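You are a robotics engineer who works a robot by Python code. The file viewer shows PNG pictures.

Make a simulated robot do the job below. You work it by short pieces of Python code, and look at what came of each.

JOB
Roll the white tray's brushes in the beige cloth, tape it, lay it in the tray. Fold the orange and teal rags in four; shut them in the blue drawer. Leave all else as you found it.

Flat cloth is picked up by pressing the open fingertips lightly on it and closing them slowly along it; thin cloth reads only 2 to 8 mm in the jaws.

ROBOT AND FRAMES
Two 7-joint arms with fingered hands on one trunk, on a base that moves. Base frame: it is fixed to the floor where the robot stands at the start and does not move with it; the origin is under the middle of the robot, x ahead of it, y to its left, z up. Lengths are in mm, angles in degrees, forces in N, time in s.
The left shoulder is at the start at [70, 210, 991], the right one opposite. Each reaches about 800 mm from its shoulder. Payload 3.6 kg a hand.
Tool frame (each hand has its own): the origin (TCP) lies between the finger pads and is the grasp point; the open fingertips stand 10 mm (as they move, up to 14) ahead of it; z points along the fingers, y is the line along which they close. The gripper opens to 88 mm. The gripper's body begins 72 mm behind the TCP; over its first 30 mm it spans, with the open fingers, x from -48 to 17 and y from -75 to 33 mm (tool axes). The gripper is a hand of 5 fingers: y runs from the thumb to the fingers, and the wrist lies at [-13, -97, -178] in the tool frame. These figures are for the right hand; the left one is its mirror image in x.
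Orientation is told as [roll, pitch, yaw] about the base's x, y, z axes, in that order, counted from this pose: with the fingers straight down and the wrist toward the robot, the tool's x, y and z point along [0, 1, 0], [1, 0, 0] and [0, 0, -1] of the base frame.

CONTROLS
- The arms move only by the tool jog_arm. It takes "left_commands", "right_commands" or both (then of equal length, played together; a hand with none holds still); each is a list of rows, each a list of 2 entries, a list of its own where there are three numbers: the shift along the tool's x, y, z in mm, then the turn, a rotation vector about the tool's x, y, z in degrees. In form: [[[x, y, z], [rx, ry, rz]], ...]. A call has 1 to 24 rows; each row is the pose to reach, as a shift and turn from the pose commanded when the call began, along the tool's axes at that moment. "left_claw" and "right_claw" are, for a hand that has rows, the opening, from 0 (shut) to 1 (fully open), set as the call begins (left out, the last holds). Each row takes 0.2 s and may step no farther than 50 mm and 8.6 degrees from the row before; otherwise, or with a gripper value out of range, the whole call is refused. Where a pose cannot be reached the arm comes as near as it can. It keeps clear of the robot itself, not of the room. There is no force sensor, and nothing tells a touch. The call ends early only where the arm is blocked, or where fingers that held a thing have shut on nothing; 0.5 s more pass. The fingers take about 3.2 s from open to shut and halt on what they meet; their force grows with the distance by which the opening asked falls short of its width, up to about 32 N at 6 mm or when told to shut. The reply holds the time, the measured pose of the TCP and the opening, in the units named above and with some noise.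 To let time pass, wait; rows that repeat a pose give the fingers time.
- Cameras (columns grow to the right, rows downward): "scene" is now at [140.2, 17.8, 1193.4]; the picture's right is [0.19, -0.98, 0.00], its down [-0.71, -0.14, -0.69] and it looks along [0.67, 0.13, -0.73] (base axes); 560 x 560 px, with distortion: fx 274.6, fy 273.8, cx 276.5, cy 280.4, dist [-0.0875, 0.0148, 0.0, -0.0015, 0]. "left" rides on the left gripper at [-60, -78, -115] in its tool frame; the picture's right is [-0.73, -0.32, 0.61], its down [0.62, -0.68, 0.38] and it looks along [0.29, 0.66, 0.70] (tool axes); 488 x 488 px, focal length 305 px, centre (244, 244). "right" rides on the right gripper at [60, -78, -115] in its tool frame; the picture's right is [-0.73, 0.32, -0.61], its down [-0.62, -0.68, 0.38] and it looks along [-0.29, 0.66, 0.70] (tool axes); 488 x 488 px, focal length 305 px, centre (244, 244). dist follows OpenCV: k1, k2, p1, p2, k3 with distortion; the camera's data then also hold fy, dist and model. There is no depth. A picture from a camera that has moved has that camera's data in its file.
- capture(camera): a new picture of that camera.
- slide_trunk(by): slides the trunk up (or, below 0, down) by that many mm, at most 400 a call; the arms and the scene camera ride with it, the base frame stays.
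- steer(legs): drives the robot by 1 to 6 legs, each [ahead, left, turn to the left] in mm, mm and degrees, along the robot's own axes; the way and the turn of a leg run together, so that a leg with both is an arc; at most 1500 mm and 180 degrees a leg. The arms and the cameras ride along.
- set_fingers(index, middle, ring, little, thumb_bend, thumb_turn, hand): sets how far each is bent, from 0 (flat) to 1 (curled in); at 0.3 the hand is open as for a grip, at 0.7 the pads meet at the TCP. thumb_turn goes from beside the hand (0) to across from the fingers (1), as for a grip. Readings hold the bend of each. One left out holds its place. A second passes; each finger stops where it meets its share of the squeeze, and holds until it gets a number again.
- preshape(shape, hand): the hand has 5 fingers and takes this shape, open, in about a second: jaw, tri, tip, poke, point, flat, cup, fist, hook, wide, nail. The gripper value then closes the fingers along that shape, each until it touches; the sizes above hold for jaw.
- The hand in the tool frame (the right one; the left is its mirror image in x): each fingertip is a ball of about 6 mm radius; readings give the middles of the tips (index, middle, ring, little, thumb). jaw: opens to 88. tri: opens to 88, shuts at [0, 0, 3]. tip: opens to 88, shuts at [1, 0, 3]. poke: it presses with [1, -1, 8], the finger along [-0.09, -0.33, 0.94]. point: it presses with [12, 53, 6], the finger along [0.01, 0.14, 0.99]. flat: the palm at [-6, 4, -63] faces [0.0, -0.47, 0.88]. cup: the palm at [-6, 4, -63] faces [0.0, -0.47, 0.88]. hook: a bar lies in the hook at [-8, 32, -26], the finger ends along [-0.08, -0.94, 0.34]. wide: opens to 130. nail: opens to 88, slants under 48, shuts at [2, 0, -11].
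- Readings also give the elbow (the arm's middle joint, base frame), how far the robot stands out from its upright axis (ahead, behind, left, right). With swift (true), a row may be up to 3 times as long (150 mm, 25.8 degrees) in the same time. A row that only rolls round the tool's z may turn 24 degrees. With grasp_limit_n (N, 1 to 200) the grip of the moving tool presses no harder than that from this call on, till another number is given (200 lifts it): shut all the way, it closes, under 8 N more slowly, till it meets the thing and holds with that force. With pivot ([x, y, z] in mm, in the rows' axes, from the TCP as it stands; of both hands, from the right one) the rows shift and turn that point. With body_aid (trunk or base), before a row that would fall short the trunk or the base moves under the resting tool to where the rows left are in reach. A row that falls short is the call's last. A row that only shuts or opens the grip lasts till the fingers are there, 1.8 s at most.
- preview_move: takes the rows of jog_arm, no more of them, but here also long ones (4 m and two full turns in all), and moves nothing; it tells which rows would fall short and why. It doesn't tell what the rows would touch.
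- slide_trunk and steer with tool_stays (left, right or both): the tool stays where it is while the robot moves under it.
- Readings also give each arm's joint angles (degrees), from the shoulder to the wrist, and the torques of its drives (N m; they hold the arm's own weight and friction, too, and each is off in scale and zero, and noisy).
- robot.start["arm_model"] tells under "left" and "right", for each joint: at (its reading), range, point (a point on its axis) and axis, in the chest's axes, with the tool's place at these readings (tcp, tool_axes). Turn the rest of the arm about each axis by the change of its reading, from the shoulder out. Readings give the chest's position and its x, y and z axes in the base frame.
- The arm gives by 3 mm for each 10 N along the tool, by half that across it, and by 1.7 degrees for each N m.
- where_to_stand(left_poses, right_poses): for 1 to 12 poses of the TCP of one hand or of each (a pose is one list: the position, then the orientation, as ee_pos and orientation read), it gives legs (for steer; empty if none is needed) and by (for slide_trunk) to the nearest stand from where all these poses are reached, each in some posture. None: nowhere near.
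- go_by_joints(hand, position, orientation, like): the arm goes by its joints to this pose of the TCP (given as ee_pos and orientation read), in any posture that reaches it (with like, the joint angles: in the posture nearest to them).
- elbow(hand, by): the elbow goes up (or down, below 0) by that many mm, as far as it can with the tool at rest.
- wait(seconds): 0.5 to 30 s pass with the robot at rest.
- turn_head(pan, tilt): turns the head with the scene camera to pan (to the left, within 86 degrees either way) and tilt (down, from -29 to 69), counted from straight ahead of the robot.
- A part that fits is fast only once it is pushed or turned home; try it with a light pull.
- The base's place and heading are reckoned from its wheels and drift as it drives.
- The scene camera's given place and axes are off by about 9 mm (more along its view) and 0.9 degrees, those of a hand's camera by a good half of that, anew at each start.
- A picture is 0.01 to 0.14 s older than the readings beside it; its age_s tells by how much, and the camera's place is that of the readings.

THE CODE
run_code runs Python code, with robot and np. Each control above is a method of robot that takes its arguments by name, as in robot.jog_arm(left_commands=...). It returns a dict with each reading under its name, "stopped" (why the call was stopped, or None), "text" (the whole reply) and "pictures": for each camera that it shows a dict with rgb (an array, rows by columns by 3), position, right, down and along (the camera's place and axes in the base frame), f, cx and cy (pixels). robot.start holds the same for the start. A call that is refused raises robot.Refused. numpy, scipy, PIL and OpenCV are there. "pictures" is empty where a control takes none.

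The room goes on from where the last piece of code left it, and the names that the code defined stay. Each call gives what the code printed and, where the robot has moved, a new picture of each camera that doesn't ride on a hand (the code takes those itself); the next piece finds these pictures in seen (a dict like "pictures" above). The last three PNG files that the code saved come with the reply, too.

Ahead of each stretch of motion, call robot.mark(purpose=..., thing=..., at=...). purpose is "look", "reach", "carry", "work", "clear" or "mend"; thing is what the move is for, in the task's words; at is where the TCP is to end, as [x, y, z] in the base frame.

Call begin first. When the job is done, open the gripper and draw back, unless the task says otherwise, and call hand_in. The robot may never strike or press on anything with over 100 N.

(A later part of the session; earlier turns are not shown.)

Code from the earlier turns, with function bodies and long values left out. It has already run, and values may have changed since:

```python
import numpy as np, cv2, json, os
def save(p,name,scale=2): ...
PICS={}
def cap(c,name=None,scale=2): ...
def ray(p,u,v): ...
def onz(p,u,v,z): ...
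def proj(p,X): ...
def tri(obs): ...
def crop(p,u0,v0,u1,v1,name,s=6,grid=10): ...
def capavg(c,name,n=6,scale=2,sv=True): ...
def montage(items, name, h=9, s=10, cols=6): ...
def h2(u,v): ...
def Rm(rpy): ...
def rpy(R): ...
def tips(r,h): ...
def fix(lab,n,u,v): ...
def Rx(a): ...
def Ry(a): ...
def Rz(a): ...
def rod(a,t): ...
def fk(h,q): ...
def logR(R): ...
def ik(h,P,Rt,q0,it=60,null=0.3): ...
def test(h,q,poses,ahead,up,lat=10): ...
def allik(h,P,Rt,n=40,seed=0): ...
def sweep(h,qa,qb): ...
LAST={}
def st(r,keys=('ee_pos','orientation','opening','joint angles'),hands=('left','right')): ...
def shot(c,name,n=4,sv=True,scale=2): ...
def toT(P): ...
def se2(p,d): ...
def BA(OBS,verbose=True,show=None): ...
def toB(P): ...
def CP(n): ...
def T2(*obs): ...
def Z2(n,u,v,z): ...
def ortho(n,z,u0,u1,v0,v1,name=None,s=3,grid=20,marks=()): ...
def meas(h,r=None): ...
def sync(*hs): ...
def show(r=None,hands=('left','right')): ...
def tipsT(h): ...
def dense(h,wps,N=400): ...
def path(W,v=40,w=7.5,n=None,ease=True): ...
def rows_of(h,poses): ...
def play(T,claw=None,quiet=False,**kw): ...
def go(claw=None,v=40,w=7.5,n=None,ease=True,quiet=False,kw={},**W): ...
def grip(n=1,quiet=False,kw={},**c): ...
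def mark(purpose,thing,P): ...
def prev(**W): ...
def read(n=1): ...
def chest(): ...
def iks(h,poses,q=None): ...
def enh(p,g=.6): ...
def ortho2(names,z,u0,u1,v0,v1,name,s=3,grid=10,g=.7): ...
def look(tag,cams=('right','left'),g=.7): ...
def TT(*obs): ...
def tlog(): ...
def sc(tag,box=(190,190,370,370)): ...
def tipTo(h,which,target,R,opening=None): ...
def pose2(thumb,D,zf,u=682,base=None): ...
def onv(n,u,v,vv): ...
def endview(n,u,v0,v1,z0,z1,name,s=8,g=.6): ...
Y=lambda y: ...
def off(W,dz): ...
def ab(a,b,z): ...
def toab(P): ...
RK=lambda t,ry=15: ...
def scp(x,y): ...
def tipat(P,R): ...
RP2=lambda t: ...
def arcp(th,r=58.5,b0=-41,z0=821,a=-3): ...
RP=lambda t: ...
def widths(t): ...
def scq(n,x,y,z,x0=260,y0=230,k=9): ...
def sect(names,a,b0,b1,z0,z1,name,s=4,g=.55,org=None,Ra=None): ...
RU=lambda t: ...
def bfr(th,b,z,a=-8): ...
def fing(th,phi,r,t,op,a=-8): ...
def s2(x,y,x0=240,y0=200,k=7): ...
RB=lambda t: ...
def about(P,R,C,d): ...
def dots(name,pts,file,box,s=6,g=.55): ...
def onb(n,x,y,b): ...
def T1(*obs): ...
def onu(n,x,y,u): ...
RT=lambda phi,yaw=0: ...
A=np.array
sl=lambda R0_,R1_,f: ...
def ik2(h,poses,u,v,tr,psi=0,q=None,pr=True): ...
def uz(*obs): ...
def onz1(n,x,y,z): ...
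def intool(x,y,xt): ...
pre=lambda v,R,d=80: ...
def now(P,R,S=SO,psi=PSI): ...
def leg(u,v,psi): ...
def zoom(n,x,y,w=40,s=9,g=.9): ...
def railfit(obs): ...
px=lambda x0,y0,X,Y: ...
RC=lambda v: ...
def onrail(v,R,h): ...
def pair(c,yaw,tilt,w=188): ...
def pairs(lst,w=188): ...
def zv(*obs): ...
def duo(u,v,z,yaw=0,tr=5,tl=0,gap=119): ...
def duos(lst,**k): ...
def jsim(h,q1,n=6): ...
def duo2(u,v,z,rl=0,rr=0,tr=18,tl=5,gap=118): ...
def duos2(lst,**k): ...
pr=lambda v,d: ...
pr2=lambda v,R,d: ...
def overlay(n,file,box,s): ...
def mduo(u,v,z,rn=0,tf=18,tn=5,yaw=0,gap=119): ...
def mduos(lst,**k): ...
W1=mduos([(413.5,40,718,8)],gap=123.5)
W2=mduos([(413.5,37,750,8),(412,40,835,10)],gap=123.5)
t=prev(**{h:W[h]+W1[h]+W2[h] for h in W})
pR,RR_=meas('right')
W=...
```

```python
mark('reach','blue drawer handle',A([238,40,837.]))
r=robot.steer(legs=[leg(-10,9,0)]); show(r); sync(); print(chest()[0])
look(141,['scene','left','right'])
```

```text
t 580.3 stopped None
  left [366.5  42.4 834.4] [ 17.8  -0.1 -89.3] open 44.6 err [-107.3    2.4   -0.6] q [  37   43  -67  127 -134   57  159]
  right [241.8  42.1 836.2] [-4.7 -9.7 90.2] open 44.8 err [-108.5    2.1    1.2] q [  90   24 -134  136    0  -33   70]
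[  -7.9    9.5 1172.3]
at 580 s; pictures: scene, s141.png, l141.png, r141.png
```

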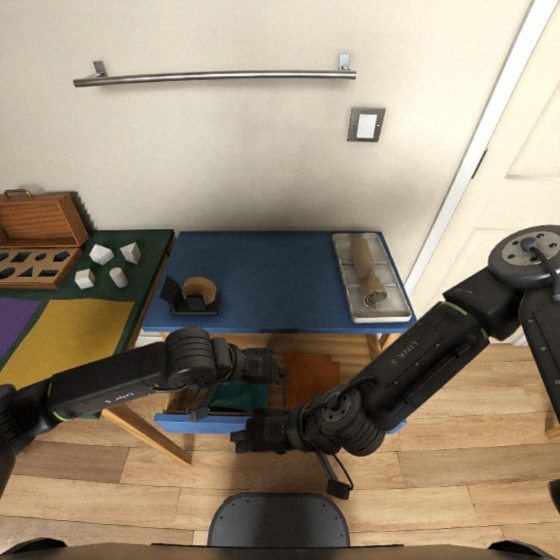

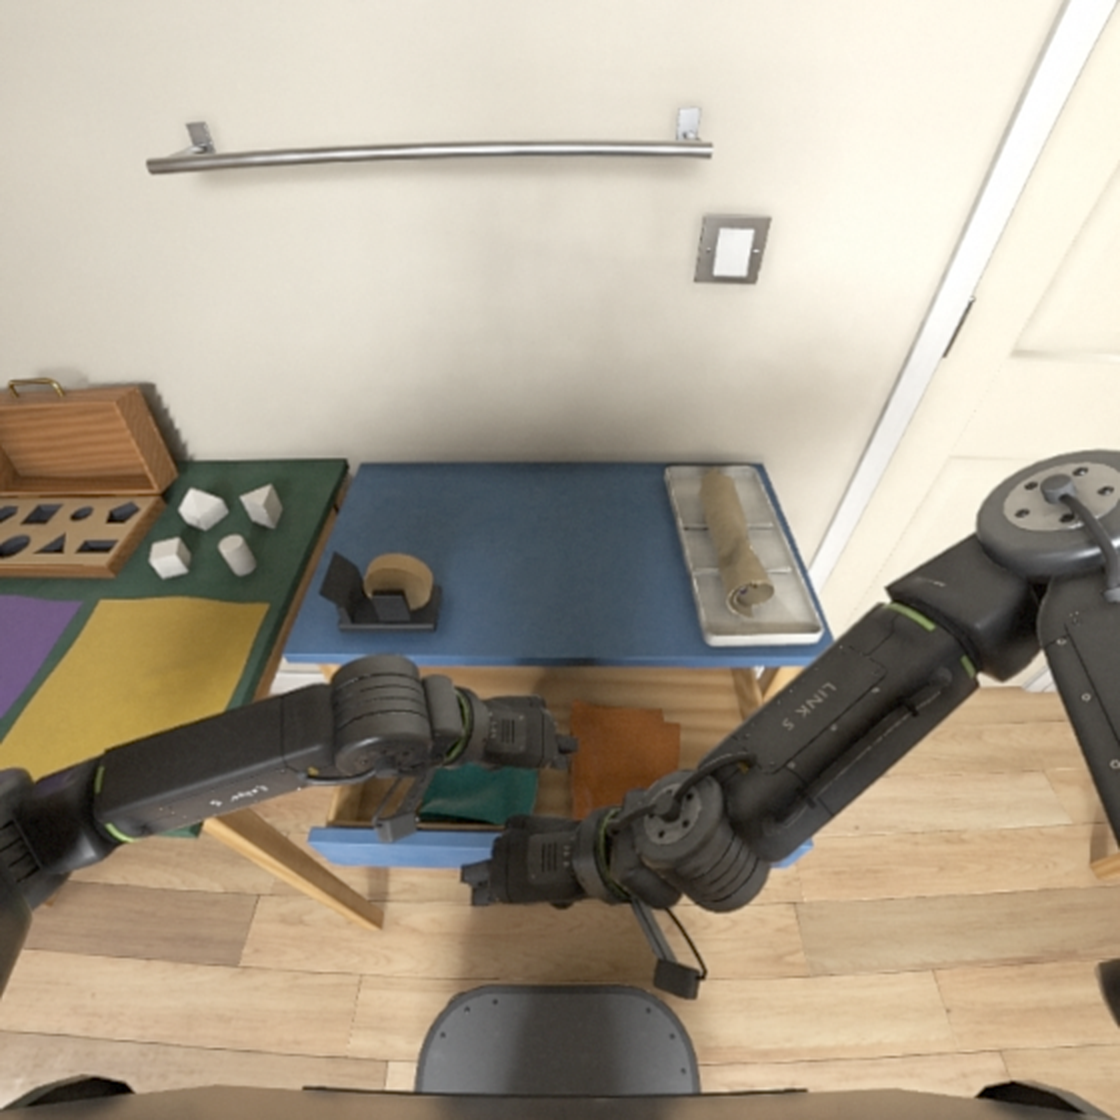

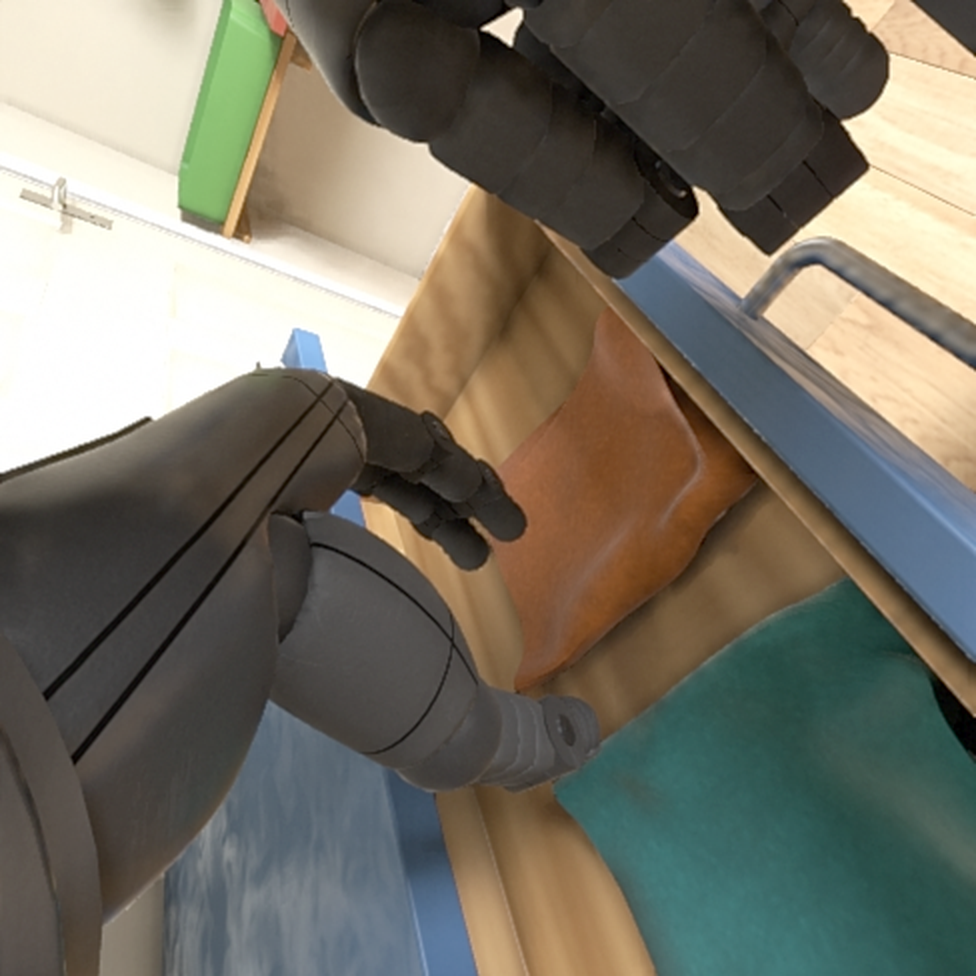

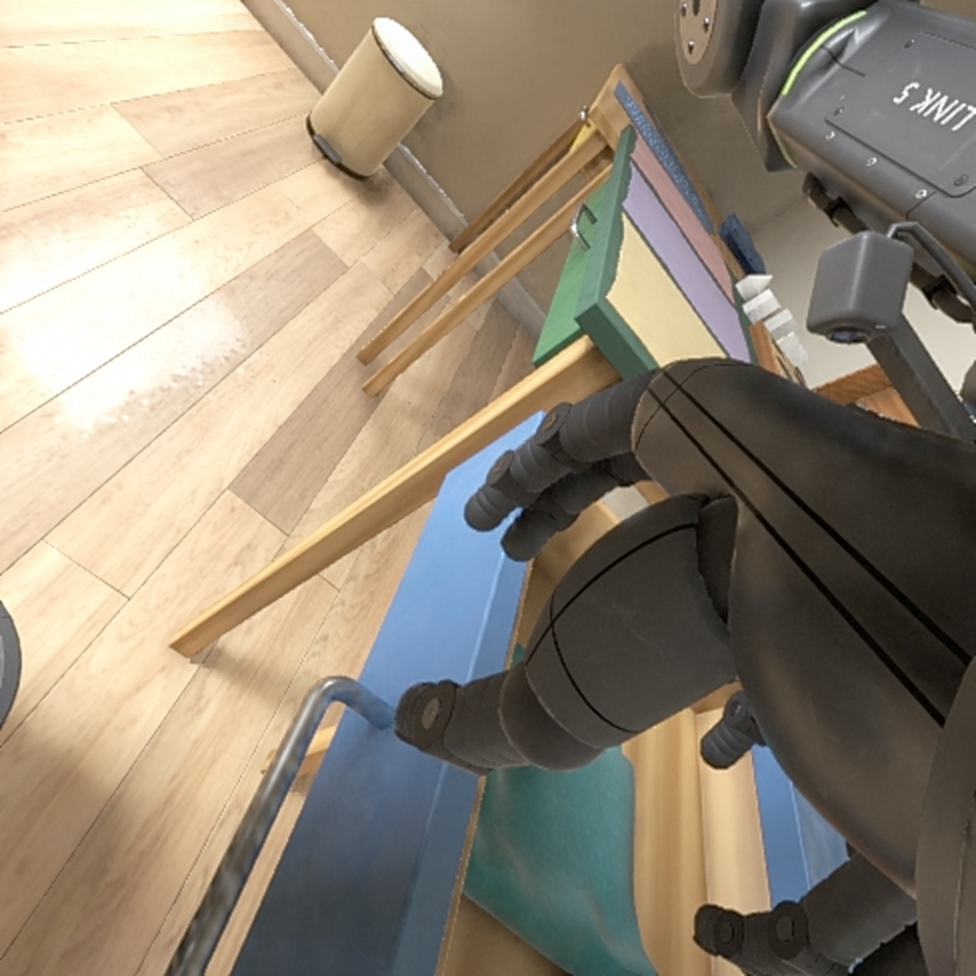

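```python
pR,RR_=meas('right'); pL,RL_=meas('left')
Rp=RT(68,10)
WR=[(A([222,22,812.]),sl(RR_,Rp,.5)),(A([228,6,731.]),Rp)]
for tgt,Rt in (((350,190,900),RL_),((340,200,900),Rz(15)@RL_),((330,190,920),Rz(25)@Rx(10)@RL_),((300,170,900),Rz(10)@Rx(15)@RL_)):
    WL=[((pL+A(tgt))/2+A([0,-10,10]),sl(RL_,Rt,.5)),(A(tgt,float),Rt)]
    print(tgt,prev(left=WL,right=WR)[:200]); iks('left',WL)
iks('right',WR)
# handle position check from the hand cameras
```

```text
(350, 190, 900) every row is in reach
left fingertips at the last pose, as now bent (base frame): [[304.0, 229.0, 894.0], [318.0, 232.0, 899.0], [307.0, 264.0, 951.0], [315.0, 267.0, 959.0], [298.0, 286.0, 897.0]]
ri
   left [358.2 106.2 877.2] q [  25.   52.  -46.  135. -121.   63.  148.] err 0.0 0.0 elbow [165. 449. 996.] wrist [ 315.  203. 1050.]
   left [350. 190. 900.] q [  23.   74.  -41.  137. -102.   50.  136.] err 0.0 0.0 elbow [ 118.  510. 1088.] wrist [ 306.  287. 1073.]
(340, 200, 900) every row is in reach
left fingertips at the last pose, as now bent (base frame): [[299.0, 238.0, 894.0], [312.0, 244.0, 899.0], [293.0, 273.0, 951.0], [300.0, 278.0, 959.0], [279.0, 291.0, 897.0]]
ri
   left [353.2 111.2 877.2] q [  16.   48.  -37.  138. -130.   69.  153.] err 0.0 0.0 elbow [141. 435. 968.] wrist [ 297.  201. 1050.]
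   left [340. 200. 900.] q [  -6.   61.   -9.  143. -118.   63.  150.] err 0.0 0.0 elbow [  70.  486. 1018.] wrist [ 273.  282. 1073.]
(330, 190, 920) left hand would fall short: row 2 (row 2: joint 4, 7 at its end (1 is at the shoulder); short by 62.0 mm and 9.0 degrees; the last pose is in reach with the trunk moved by 100.0 mm; with body_aid the 
   left [348.2 106.2 887.2] q [  25.   47.  -46.  141. -135.   77.  166.] err 0.0 0.0 elbow [173. 428. 976.] wrist [ 290.  176. 1068.]
   left [330. 190. 920.] q [  23.   60.  -33.  144. -124.   81.  172.] err 15.2 3.8 elbow [ 146.  477. 1027.] wrist [ 290.  234. 1106.]
(300, 170, 900) left hand would fall short: row 2 (row 2: joint 4 at its end (1 is at the shoulder); short by 60.0 mm and 6.0 degrees; the last pose is in reach with the trunk moved by 100.0 mm; with body_aid the rob
   left [333.2  96.2 877.2] q [  30.   48.  -54.  141. -134.   76.  163.] err 0.0 0.0 elbow [186. 431. 987.] wrist [ 284.  165. 1061.]
   left [300. 170. 900.] q [  48.   65.  -67.  144. -121.   72.  168.] err 19.9 5.0 elbow [ 182.  485. 1076.] wrist [ 284.  211. 1089.]
   right [222.  22. 812.] q [ -5.  46. -77. 132. -69. -35.  66.] err 0.0 0.0 elbow [  46. -401.  939.] wrist [  95. -117.  888.]
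   right [228.   6. 731.] q [ -19.   17.  -67.   81. -129.  -77.  128.] err 0.0 0.0 elbow [ -26. -268.  884.] wrist [ 32. -41. 708.]
at 580 s; pictures: scene
```

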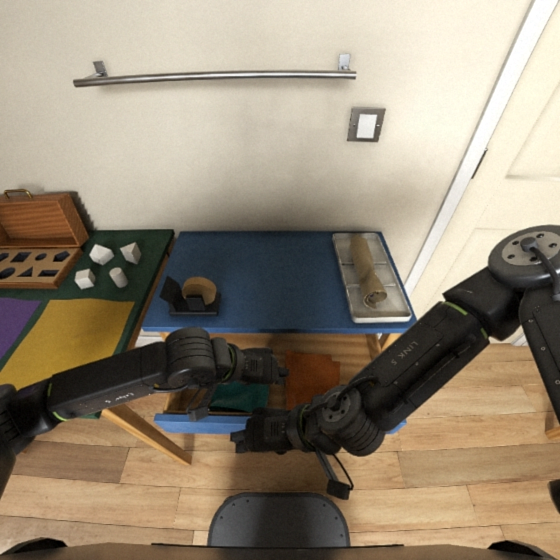

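```python
tgt=A([355,185,890.])
WL=[((pL+tgt)/2+A([0,-10,10]),RL_),(tgt,RL_)]
mark('reach','blue drawer handle',WR[-1][0])
go(left=WL,right=WR,claw={'left':70,'right':0},kw=dict(grasp_limit_n=200))
print(tipsT('right').round(0))
look(142,['scene','left','right'])
```

```text
t 584.4 stopped None
  left [354.6 184.6 890.1] [ 17.9  -0.2 -89.3] open 71.3 err [-0.4 -0.4  0.1] q [  38   75  -59  136 -104   45  138]
  right [226.9   6.7 731.4] [ -0.1 -68.   10. ] open 0.0 err [-1.1  0.7  0.4] q [ -14   19  -74   81 -124  -81  125]
[[228.  15. 731.]
 [233.  -1. 733.]
 [182. -23. 746.]
 [179. -33. 747.]
 [227.   7. 728.]]
at 584 s; pictures: scene, s142.png, l142.png, r142.png
```

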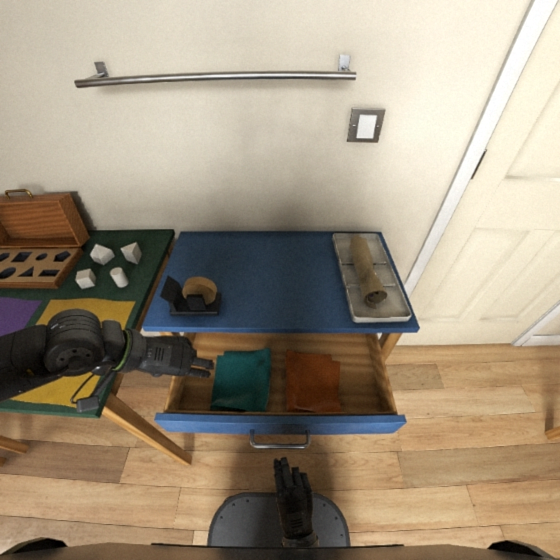

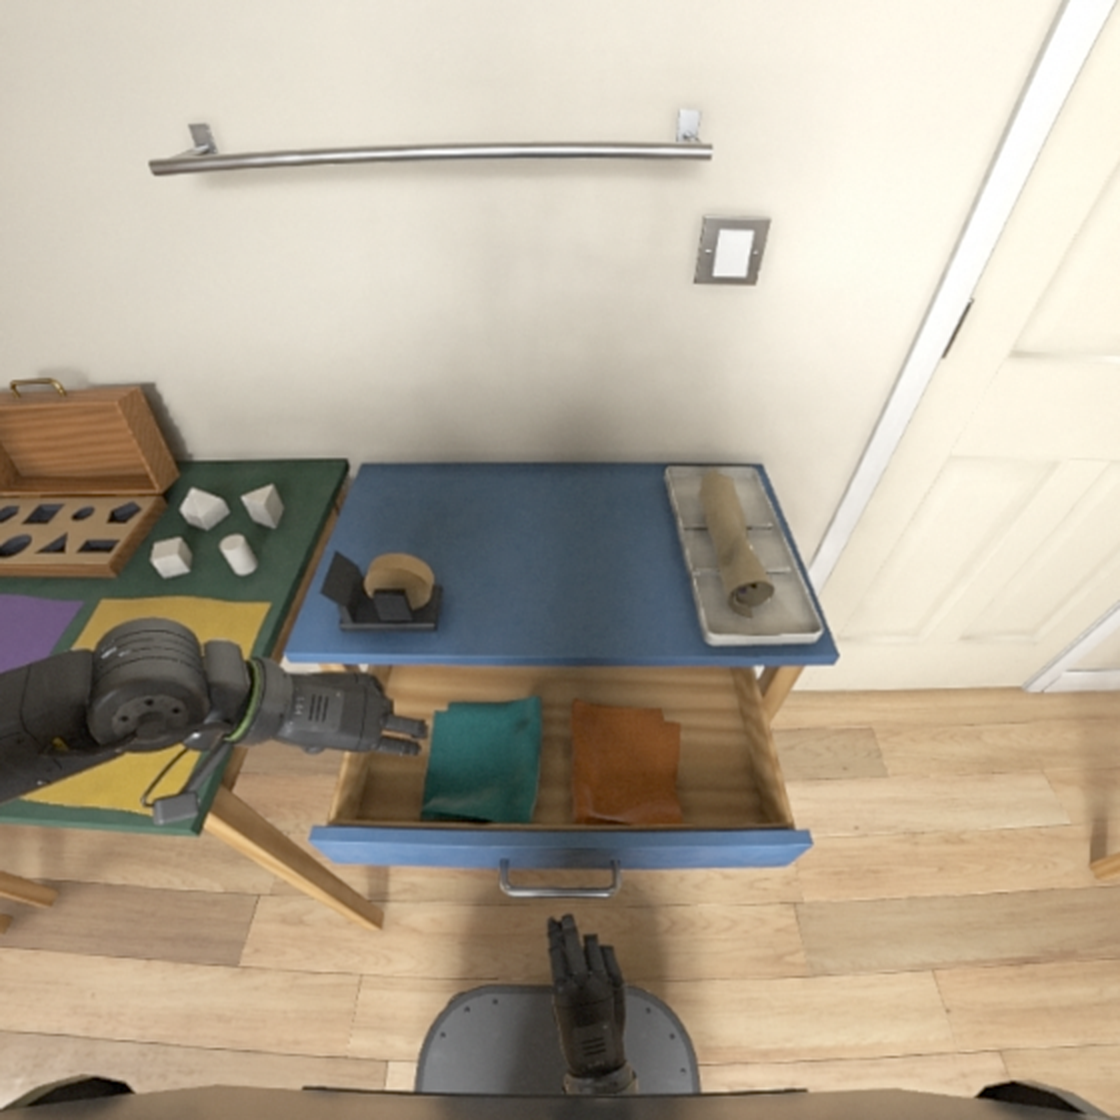

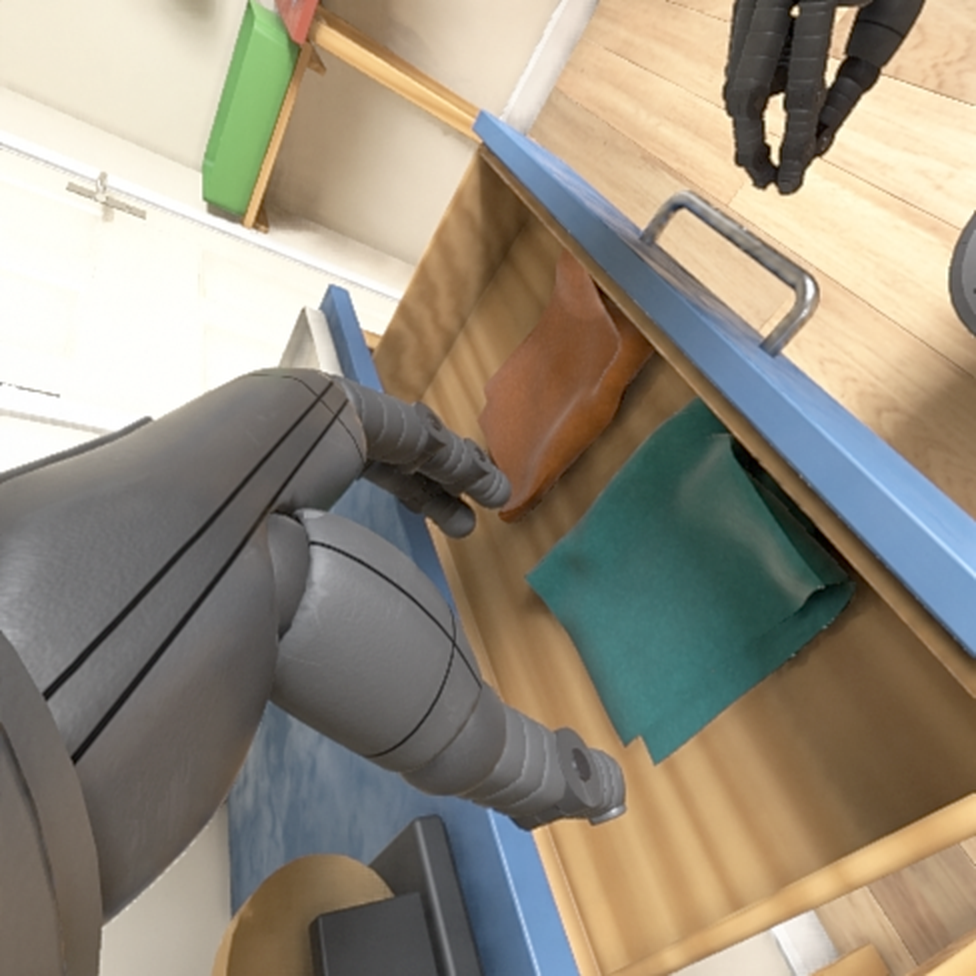

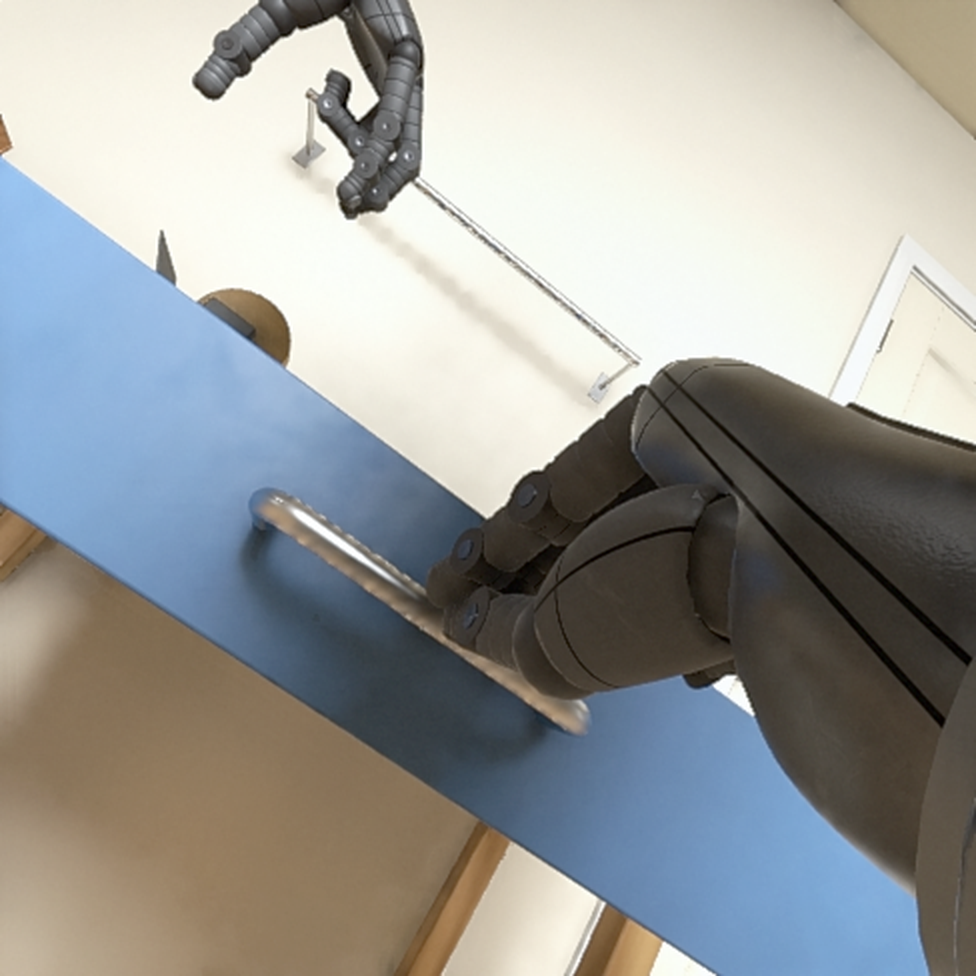

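```python
shot('scene','s142b',n=8,sv=False)
crop(enh(PICS['s142b']),195,335,355,425,'c2.png',7,0)
ortho2(['s142b'],708,290,540,-180,220,'c3.png',s=3)
# handle bar corners: right cam & left cam & scene
print(T2(('r142',(272,503)),('l142',(810,293)),('s142',(507,890))) if False else '')
```

```text
at 584 s; pictures: c2.png, c3.png
```

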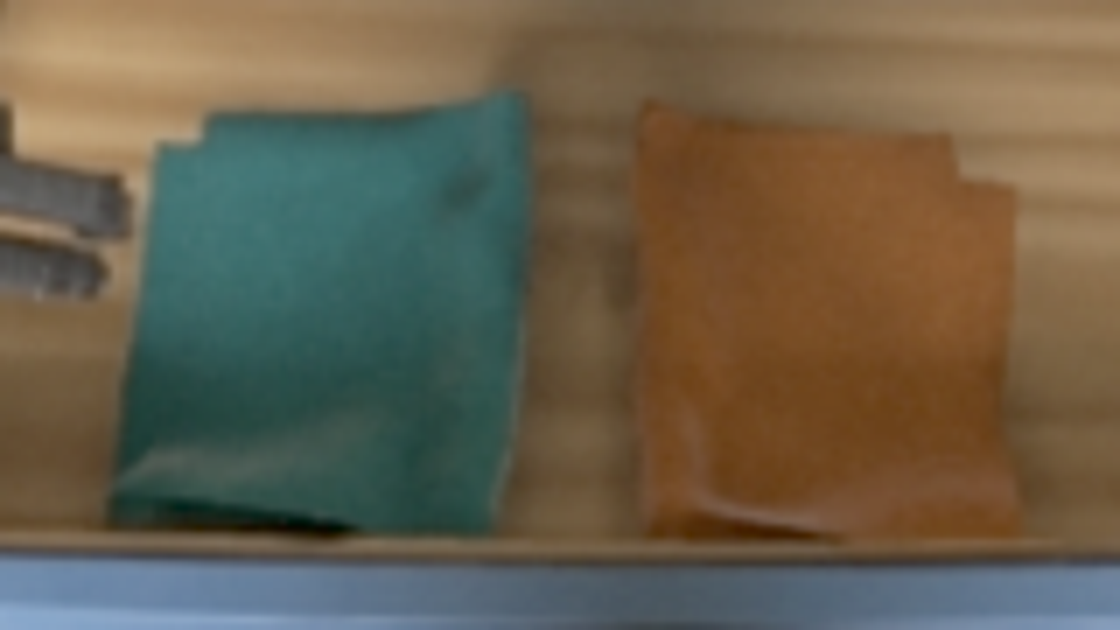

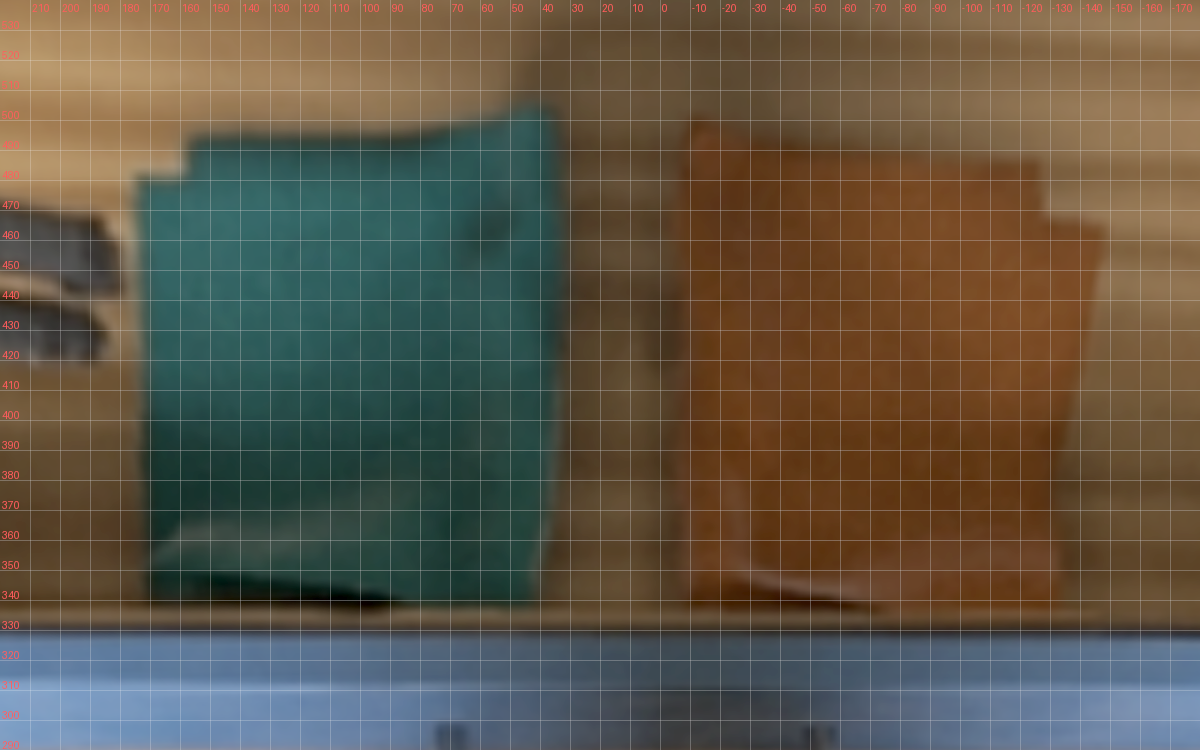

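```python
print(T2(('r142',275,503),('l142',808,290),('s142',508,890)))
print(T2(('r142',574,716),('l142',686,200),('s142',613,890)))
# bar centre-line by the right camera at u=261
for px in ((300,520),(380,577),(560,708)): print(onu('r142',*h2(*px),261))
print(np.round(LAST['right_fingertips'],1))
print([k for k in LAST if 'right' in k])
print(LAST['right_joint torques'] if 'right_joint torques' in LAST else None)
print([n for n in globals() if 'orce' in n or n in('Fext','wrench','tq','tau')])
```

```text
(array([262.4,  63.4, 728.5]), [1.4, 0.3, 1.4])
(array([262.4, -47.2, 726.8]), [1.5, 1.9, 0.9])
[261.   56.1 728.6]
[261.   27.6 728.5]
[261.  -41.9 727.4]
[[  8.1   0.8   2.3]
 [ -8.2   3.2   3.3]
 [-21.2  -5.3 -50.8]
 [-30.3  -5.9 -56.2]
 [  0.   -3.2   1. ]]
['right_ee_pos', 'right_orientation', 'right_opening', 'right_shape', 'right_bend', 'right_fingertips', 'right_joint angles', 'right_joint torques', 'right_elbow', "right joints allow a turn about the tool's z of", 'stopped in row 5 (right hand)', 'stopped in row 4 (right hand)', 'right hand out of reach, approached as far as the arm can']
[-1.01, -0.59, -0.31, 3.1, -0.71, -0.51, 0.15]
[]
at 584 s; pictures: none, as the robot has not moved
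```

```python
tq0=A(LAST['right_joint torques'])
P=A([260.5,6,728.6])
mark('reach','blue drawer handle',P)
go(right=[(P,Rp)],n=7,claw={'right':26})
grip(right=0)
print(np.round(LAST['right_fingertips'],1), LAST['right_joint torques'])
look(143,['left','right'])
```

```text
t 586.1 stopped None
  right [259.7   6.1 728.8] [ -0.1 -68.1  10. ] open 27.2 err [-0.8  0.1  0.2] q [ -18   16  -62   81 -131  -72  130]
t 588.1 stopped None
  right [266.8   5.9 725.8] [ -0.  -67.9   9.8] open 0.5 err [ 6.3 -0.1 -2.8] q [ -17   16  -62   80 -131  -72  131]
[[  7.    4.2   3.2]
 [ -8.5  -1.4   0.4]
 [-20.7  -5.9 -50.4]
 [-30.2  -7.6 -55.6]
 [  1.4  -6.9   0.6]] [-6.01, -2.19, -4.4, 4.55, -2.53, -1.81, 0.36]
at 588 s; pictures: scene, l143.png, r143.png
```

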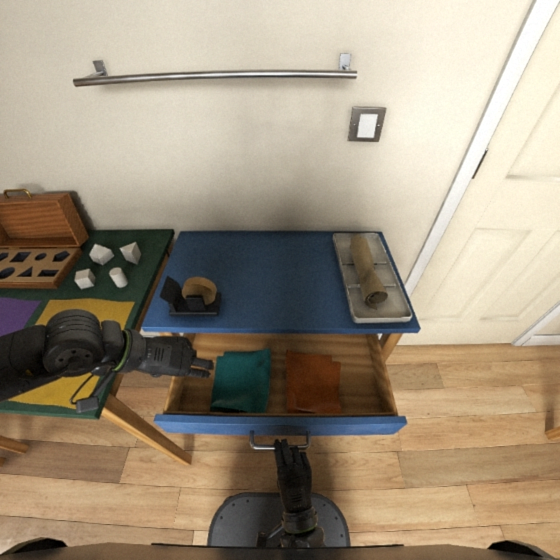

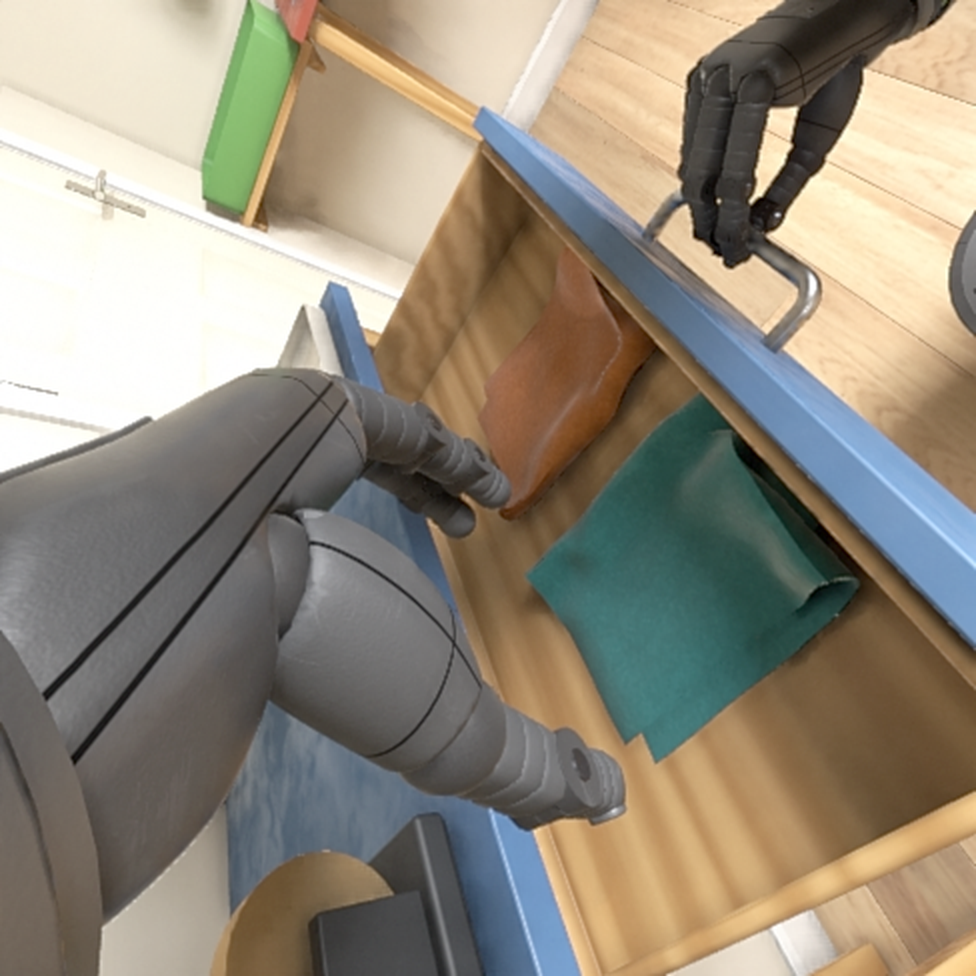

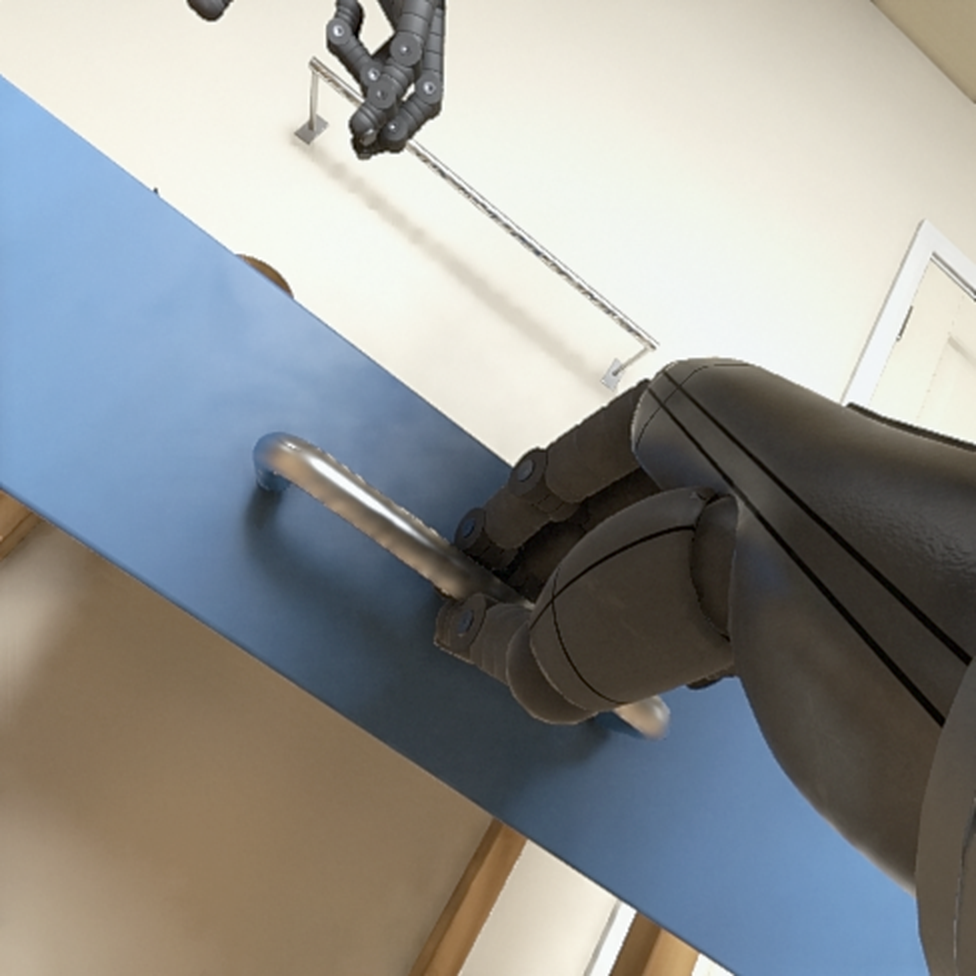

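```python
R1=RT(77,13)
print(prev(right=[(A([350,6,727.5]),sl(Rp,R1,.5)),(A([455,6,727.5]),R1),(A([546,6,727.5]),RT(80,14))])[:300])
P=A([455,6,727.5])
mark('work','blue drawer',A([520,6,727.5]))
go(right=[(P,R1)],n=14)
print(np.round(LAST['right_fingertips'],1), LAST['right_joint torques'])
look(144,['scene','left','right'])
```

```text
right hand would fall short: row 3 (row 3: the arm would meet the robot's body; short by 16.0 mm and 1.0 degrees; the last pose is in reach with the trunk moved by -100.0 mm; with body_aid the robot looks for a place from which the rows are in reach)
right fingertips at the last pose, as now bent (b
t 591.3 stopped None
  right [448.5   6.9 727. ] [ -3.1 -76.9  15.4] open 0.0 err [-6.5  0.9 -0.5] q [   8    7  -59   54 -130  -71  148]
[[  5.9  -2.8   1.1]
 [ -9.1 -13.2  -6. ]
 [-21.7  -2.6 -55. ]
 [-30.6  -4.8 -58.6]
 [  0.4  -1.9  -1.1]] [12.08, -3.52, 4.19, 3.86, 0.19, -0.57, 0.63]
at 591 s; pictures: scene, s144.png, l144.png, r144.png
```

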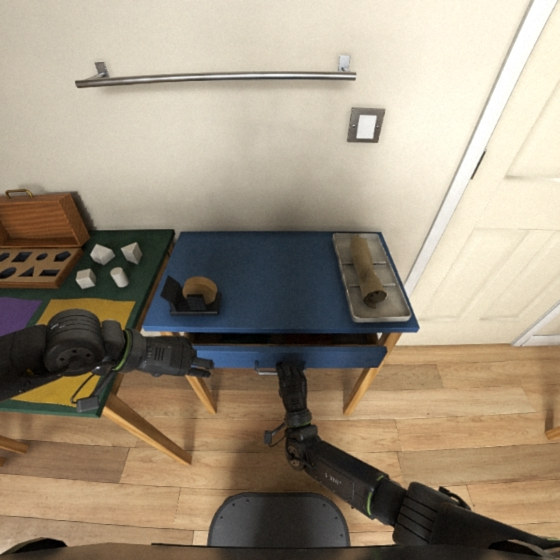

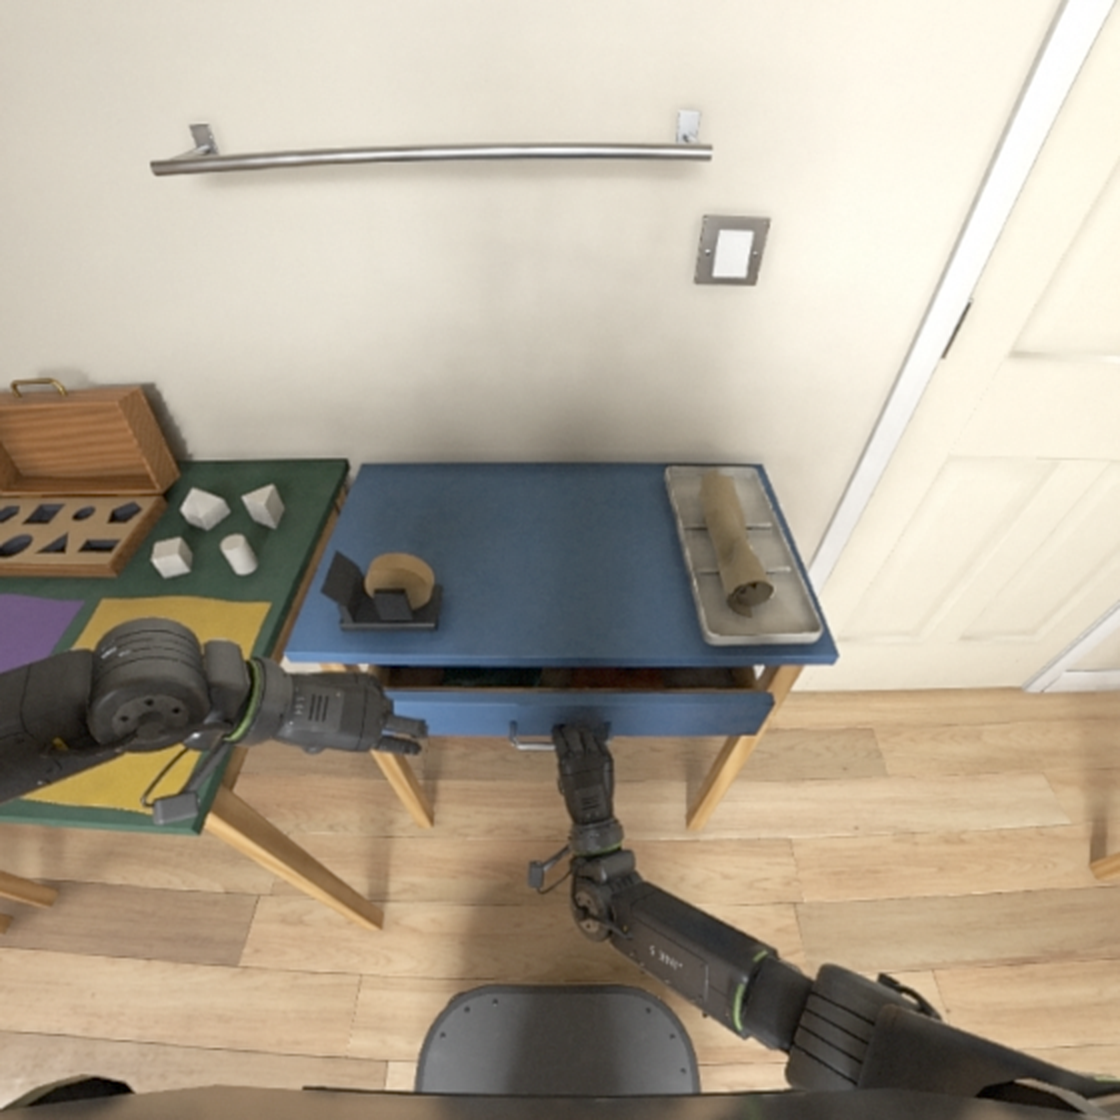

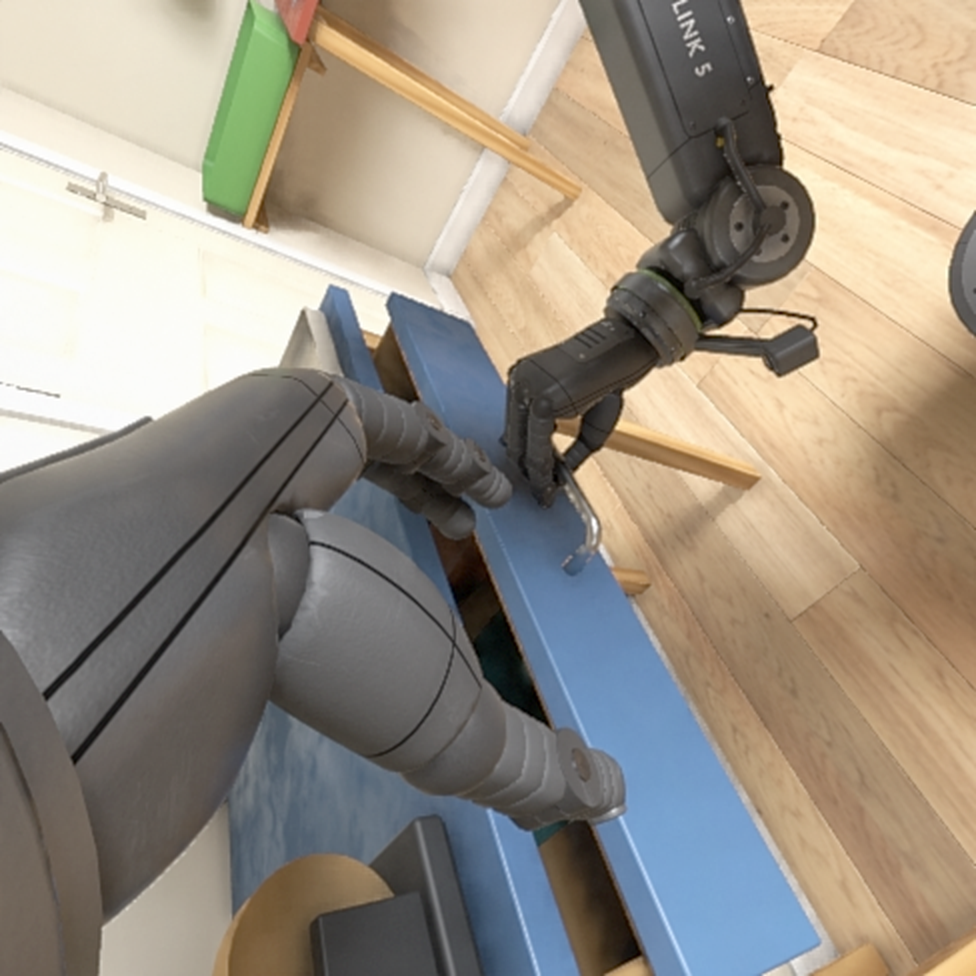

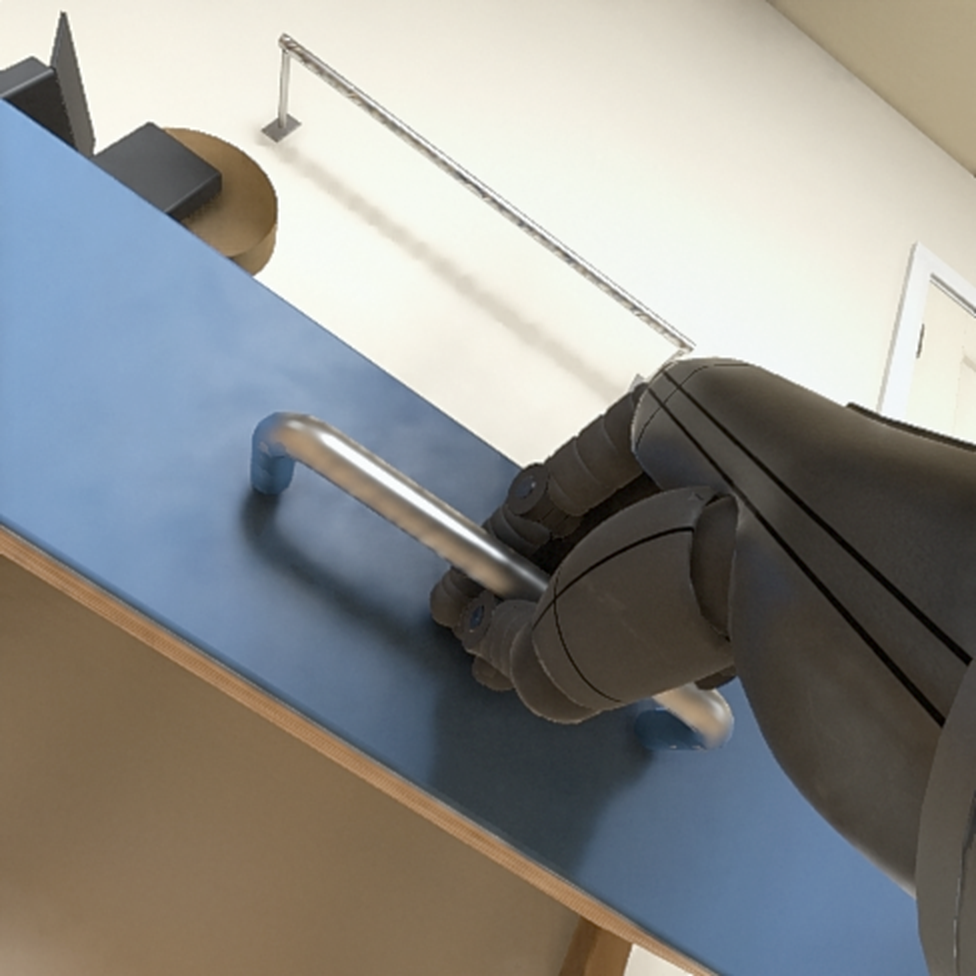

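```python
crop(enh(PICS['l144']),225,160,325,300,'c1.png',8,0)
crop(enh(PICS['s144']),245,335,335,425,'c2.png',10,0)
print('bar L',T2(('r144',290,430),('l144',592,540),('s144',516,744)))
print('post foot L',T2(('r144',272,480),('l144',572,567)))
print('idx MCP',T2(('l144',541,400),('s144',566,755)))
print('idx PIP',T2(('l144',535,462),('r144',527,490)))
for t,y in ((77,13),(77,18),(77,22),(75,18),(74,15)):
    R=RT(t,y); print(t,y,prev(right=[(A([500,6,725.]),sl(R1,R,.5)),(A([550,6,725.]),R)])[:140])
    iks('right',[(A([550,6,725.]),R)])
print(chest()[0])
```

```text
bar L (array([427.9,  64.6, 728.2]), [1.1, 3.1, 3.2])
post foot L (array([454.1,  66.7, 726.4]), [0.6, 0.6])
idx MCP (array([390.5,   1. , 768.3]), [3.4, 3.4])
idx PIP (array([424.1,  13.1, 750.2]), [1.9, 1.9])
77 13 right hand would fall short: row 2 (row 2: the arm is stretched; short by 8.0 mm and 0.0 degrees; the last pose is in reach with the trunk m
   right [550.   6. 725.] q [  30.   -6.  -81.   17. -107.  -77.  164.] err 5.3 0.5 elbow [ 212. -139.  914.] wrist [360. -52. 677.]
77 18 every row is in reach
right fingertips at the last pose, as now bent (base frame): [[534.0, 123.0, 722.0], [534.0, 106.0, 714.0], [500.0, 73
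   right [550.   6. 725.] q [  31.   -5.  -85.   16. -108.  -77.  169.] err 4.2 0.5 elbow [ 216. -145.  915.] wrist [366. -67. 676.]
77 22 right hand would fall short: row 2 (row 2: joint 7 at its end (1 is at the shoulder); short by 5.0 mm and 0.0 degrees; the last pose is in r
   right [550.   6. 725.] q [  33.   -4.  -94.   16. -102.  -77.  172.] err 3.2 0.9 elbow [ 220. -152.  916.] wrist [371. -79. 676.]
75 18 every row is in reach
right fingertips at the last pose, as now bent (base frame): [[534.0, 123.0, 722.0], [533.0, 106.0, 715.0], [500.0, 73
   right [550.   6. 725.] q [  31.   -4.  -84.   19. -108.  -75.  168.] err 0.0 0.0 elbow [ 216. -152.  914.] wrist [367. -67. 678.]
74 15 every row is in reach
right fingertips at the last pose, as now bent (base frame): [[534.0, 123.0, 722.0], [533.0, 106.0, 715.0], [498.0, 75
   right [550.   6. 725.] q [  30.   -2.  -81.   25. -107.  -73.  162.] err 0.0 0.0 elbow [ 213. -161.  910.] wrist [362. -57. 681.]
[ -11.6   10.4 1172.2]
at 591 s; pictures: scene, c1.png, c2.png
```

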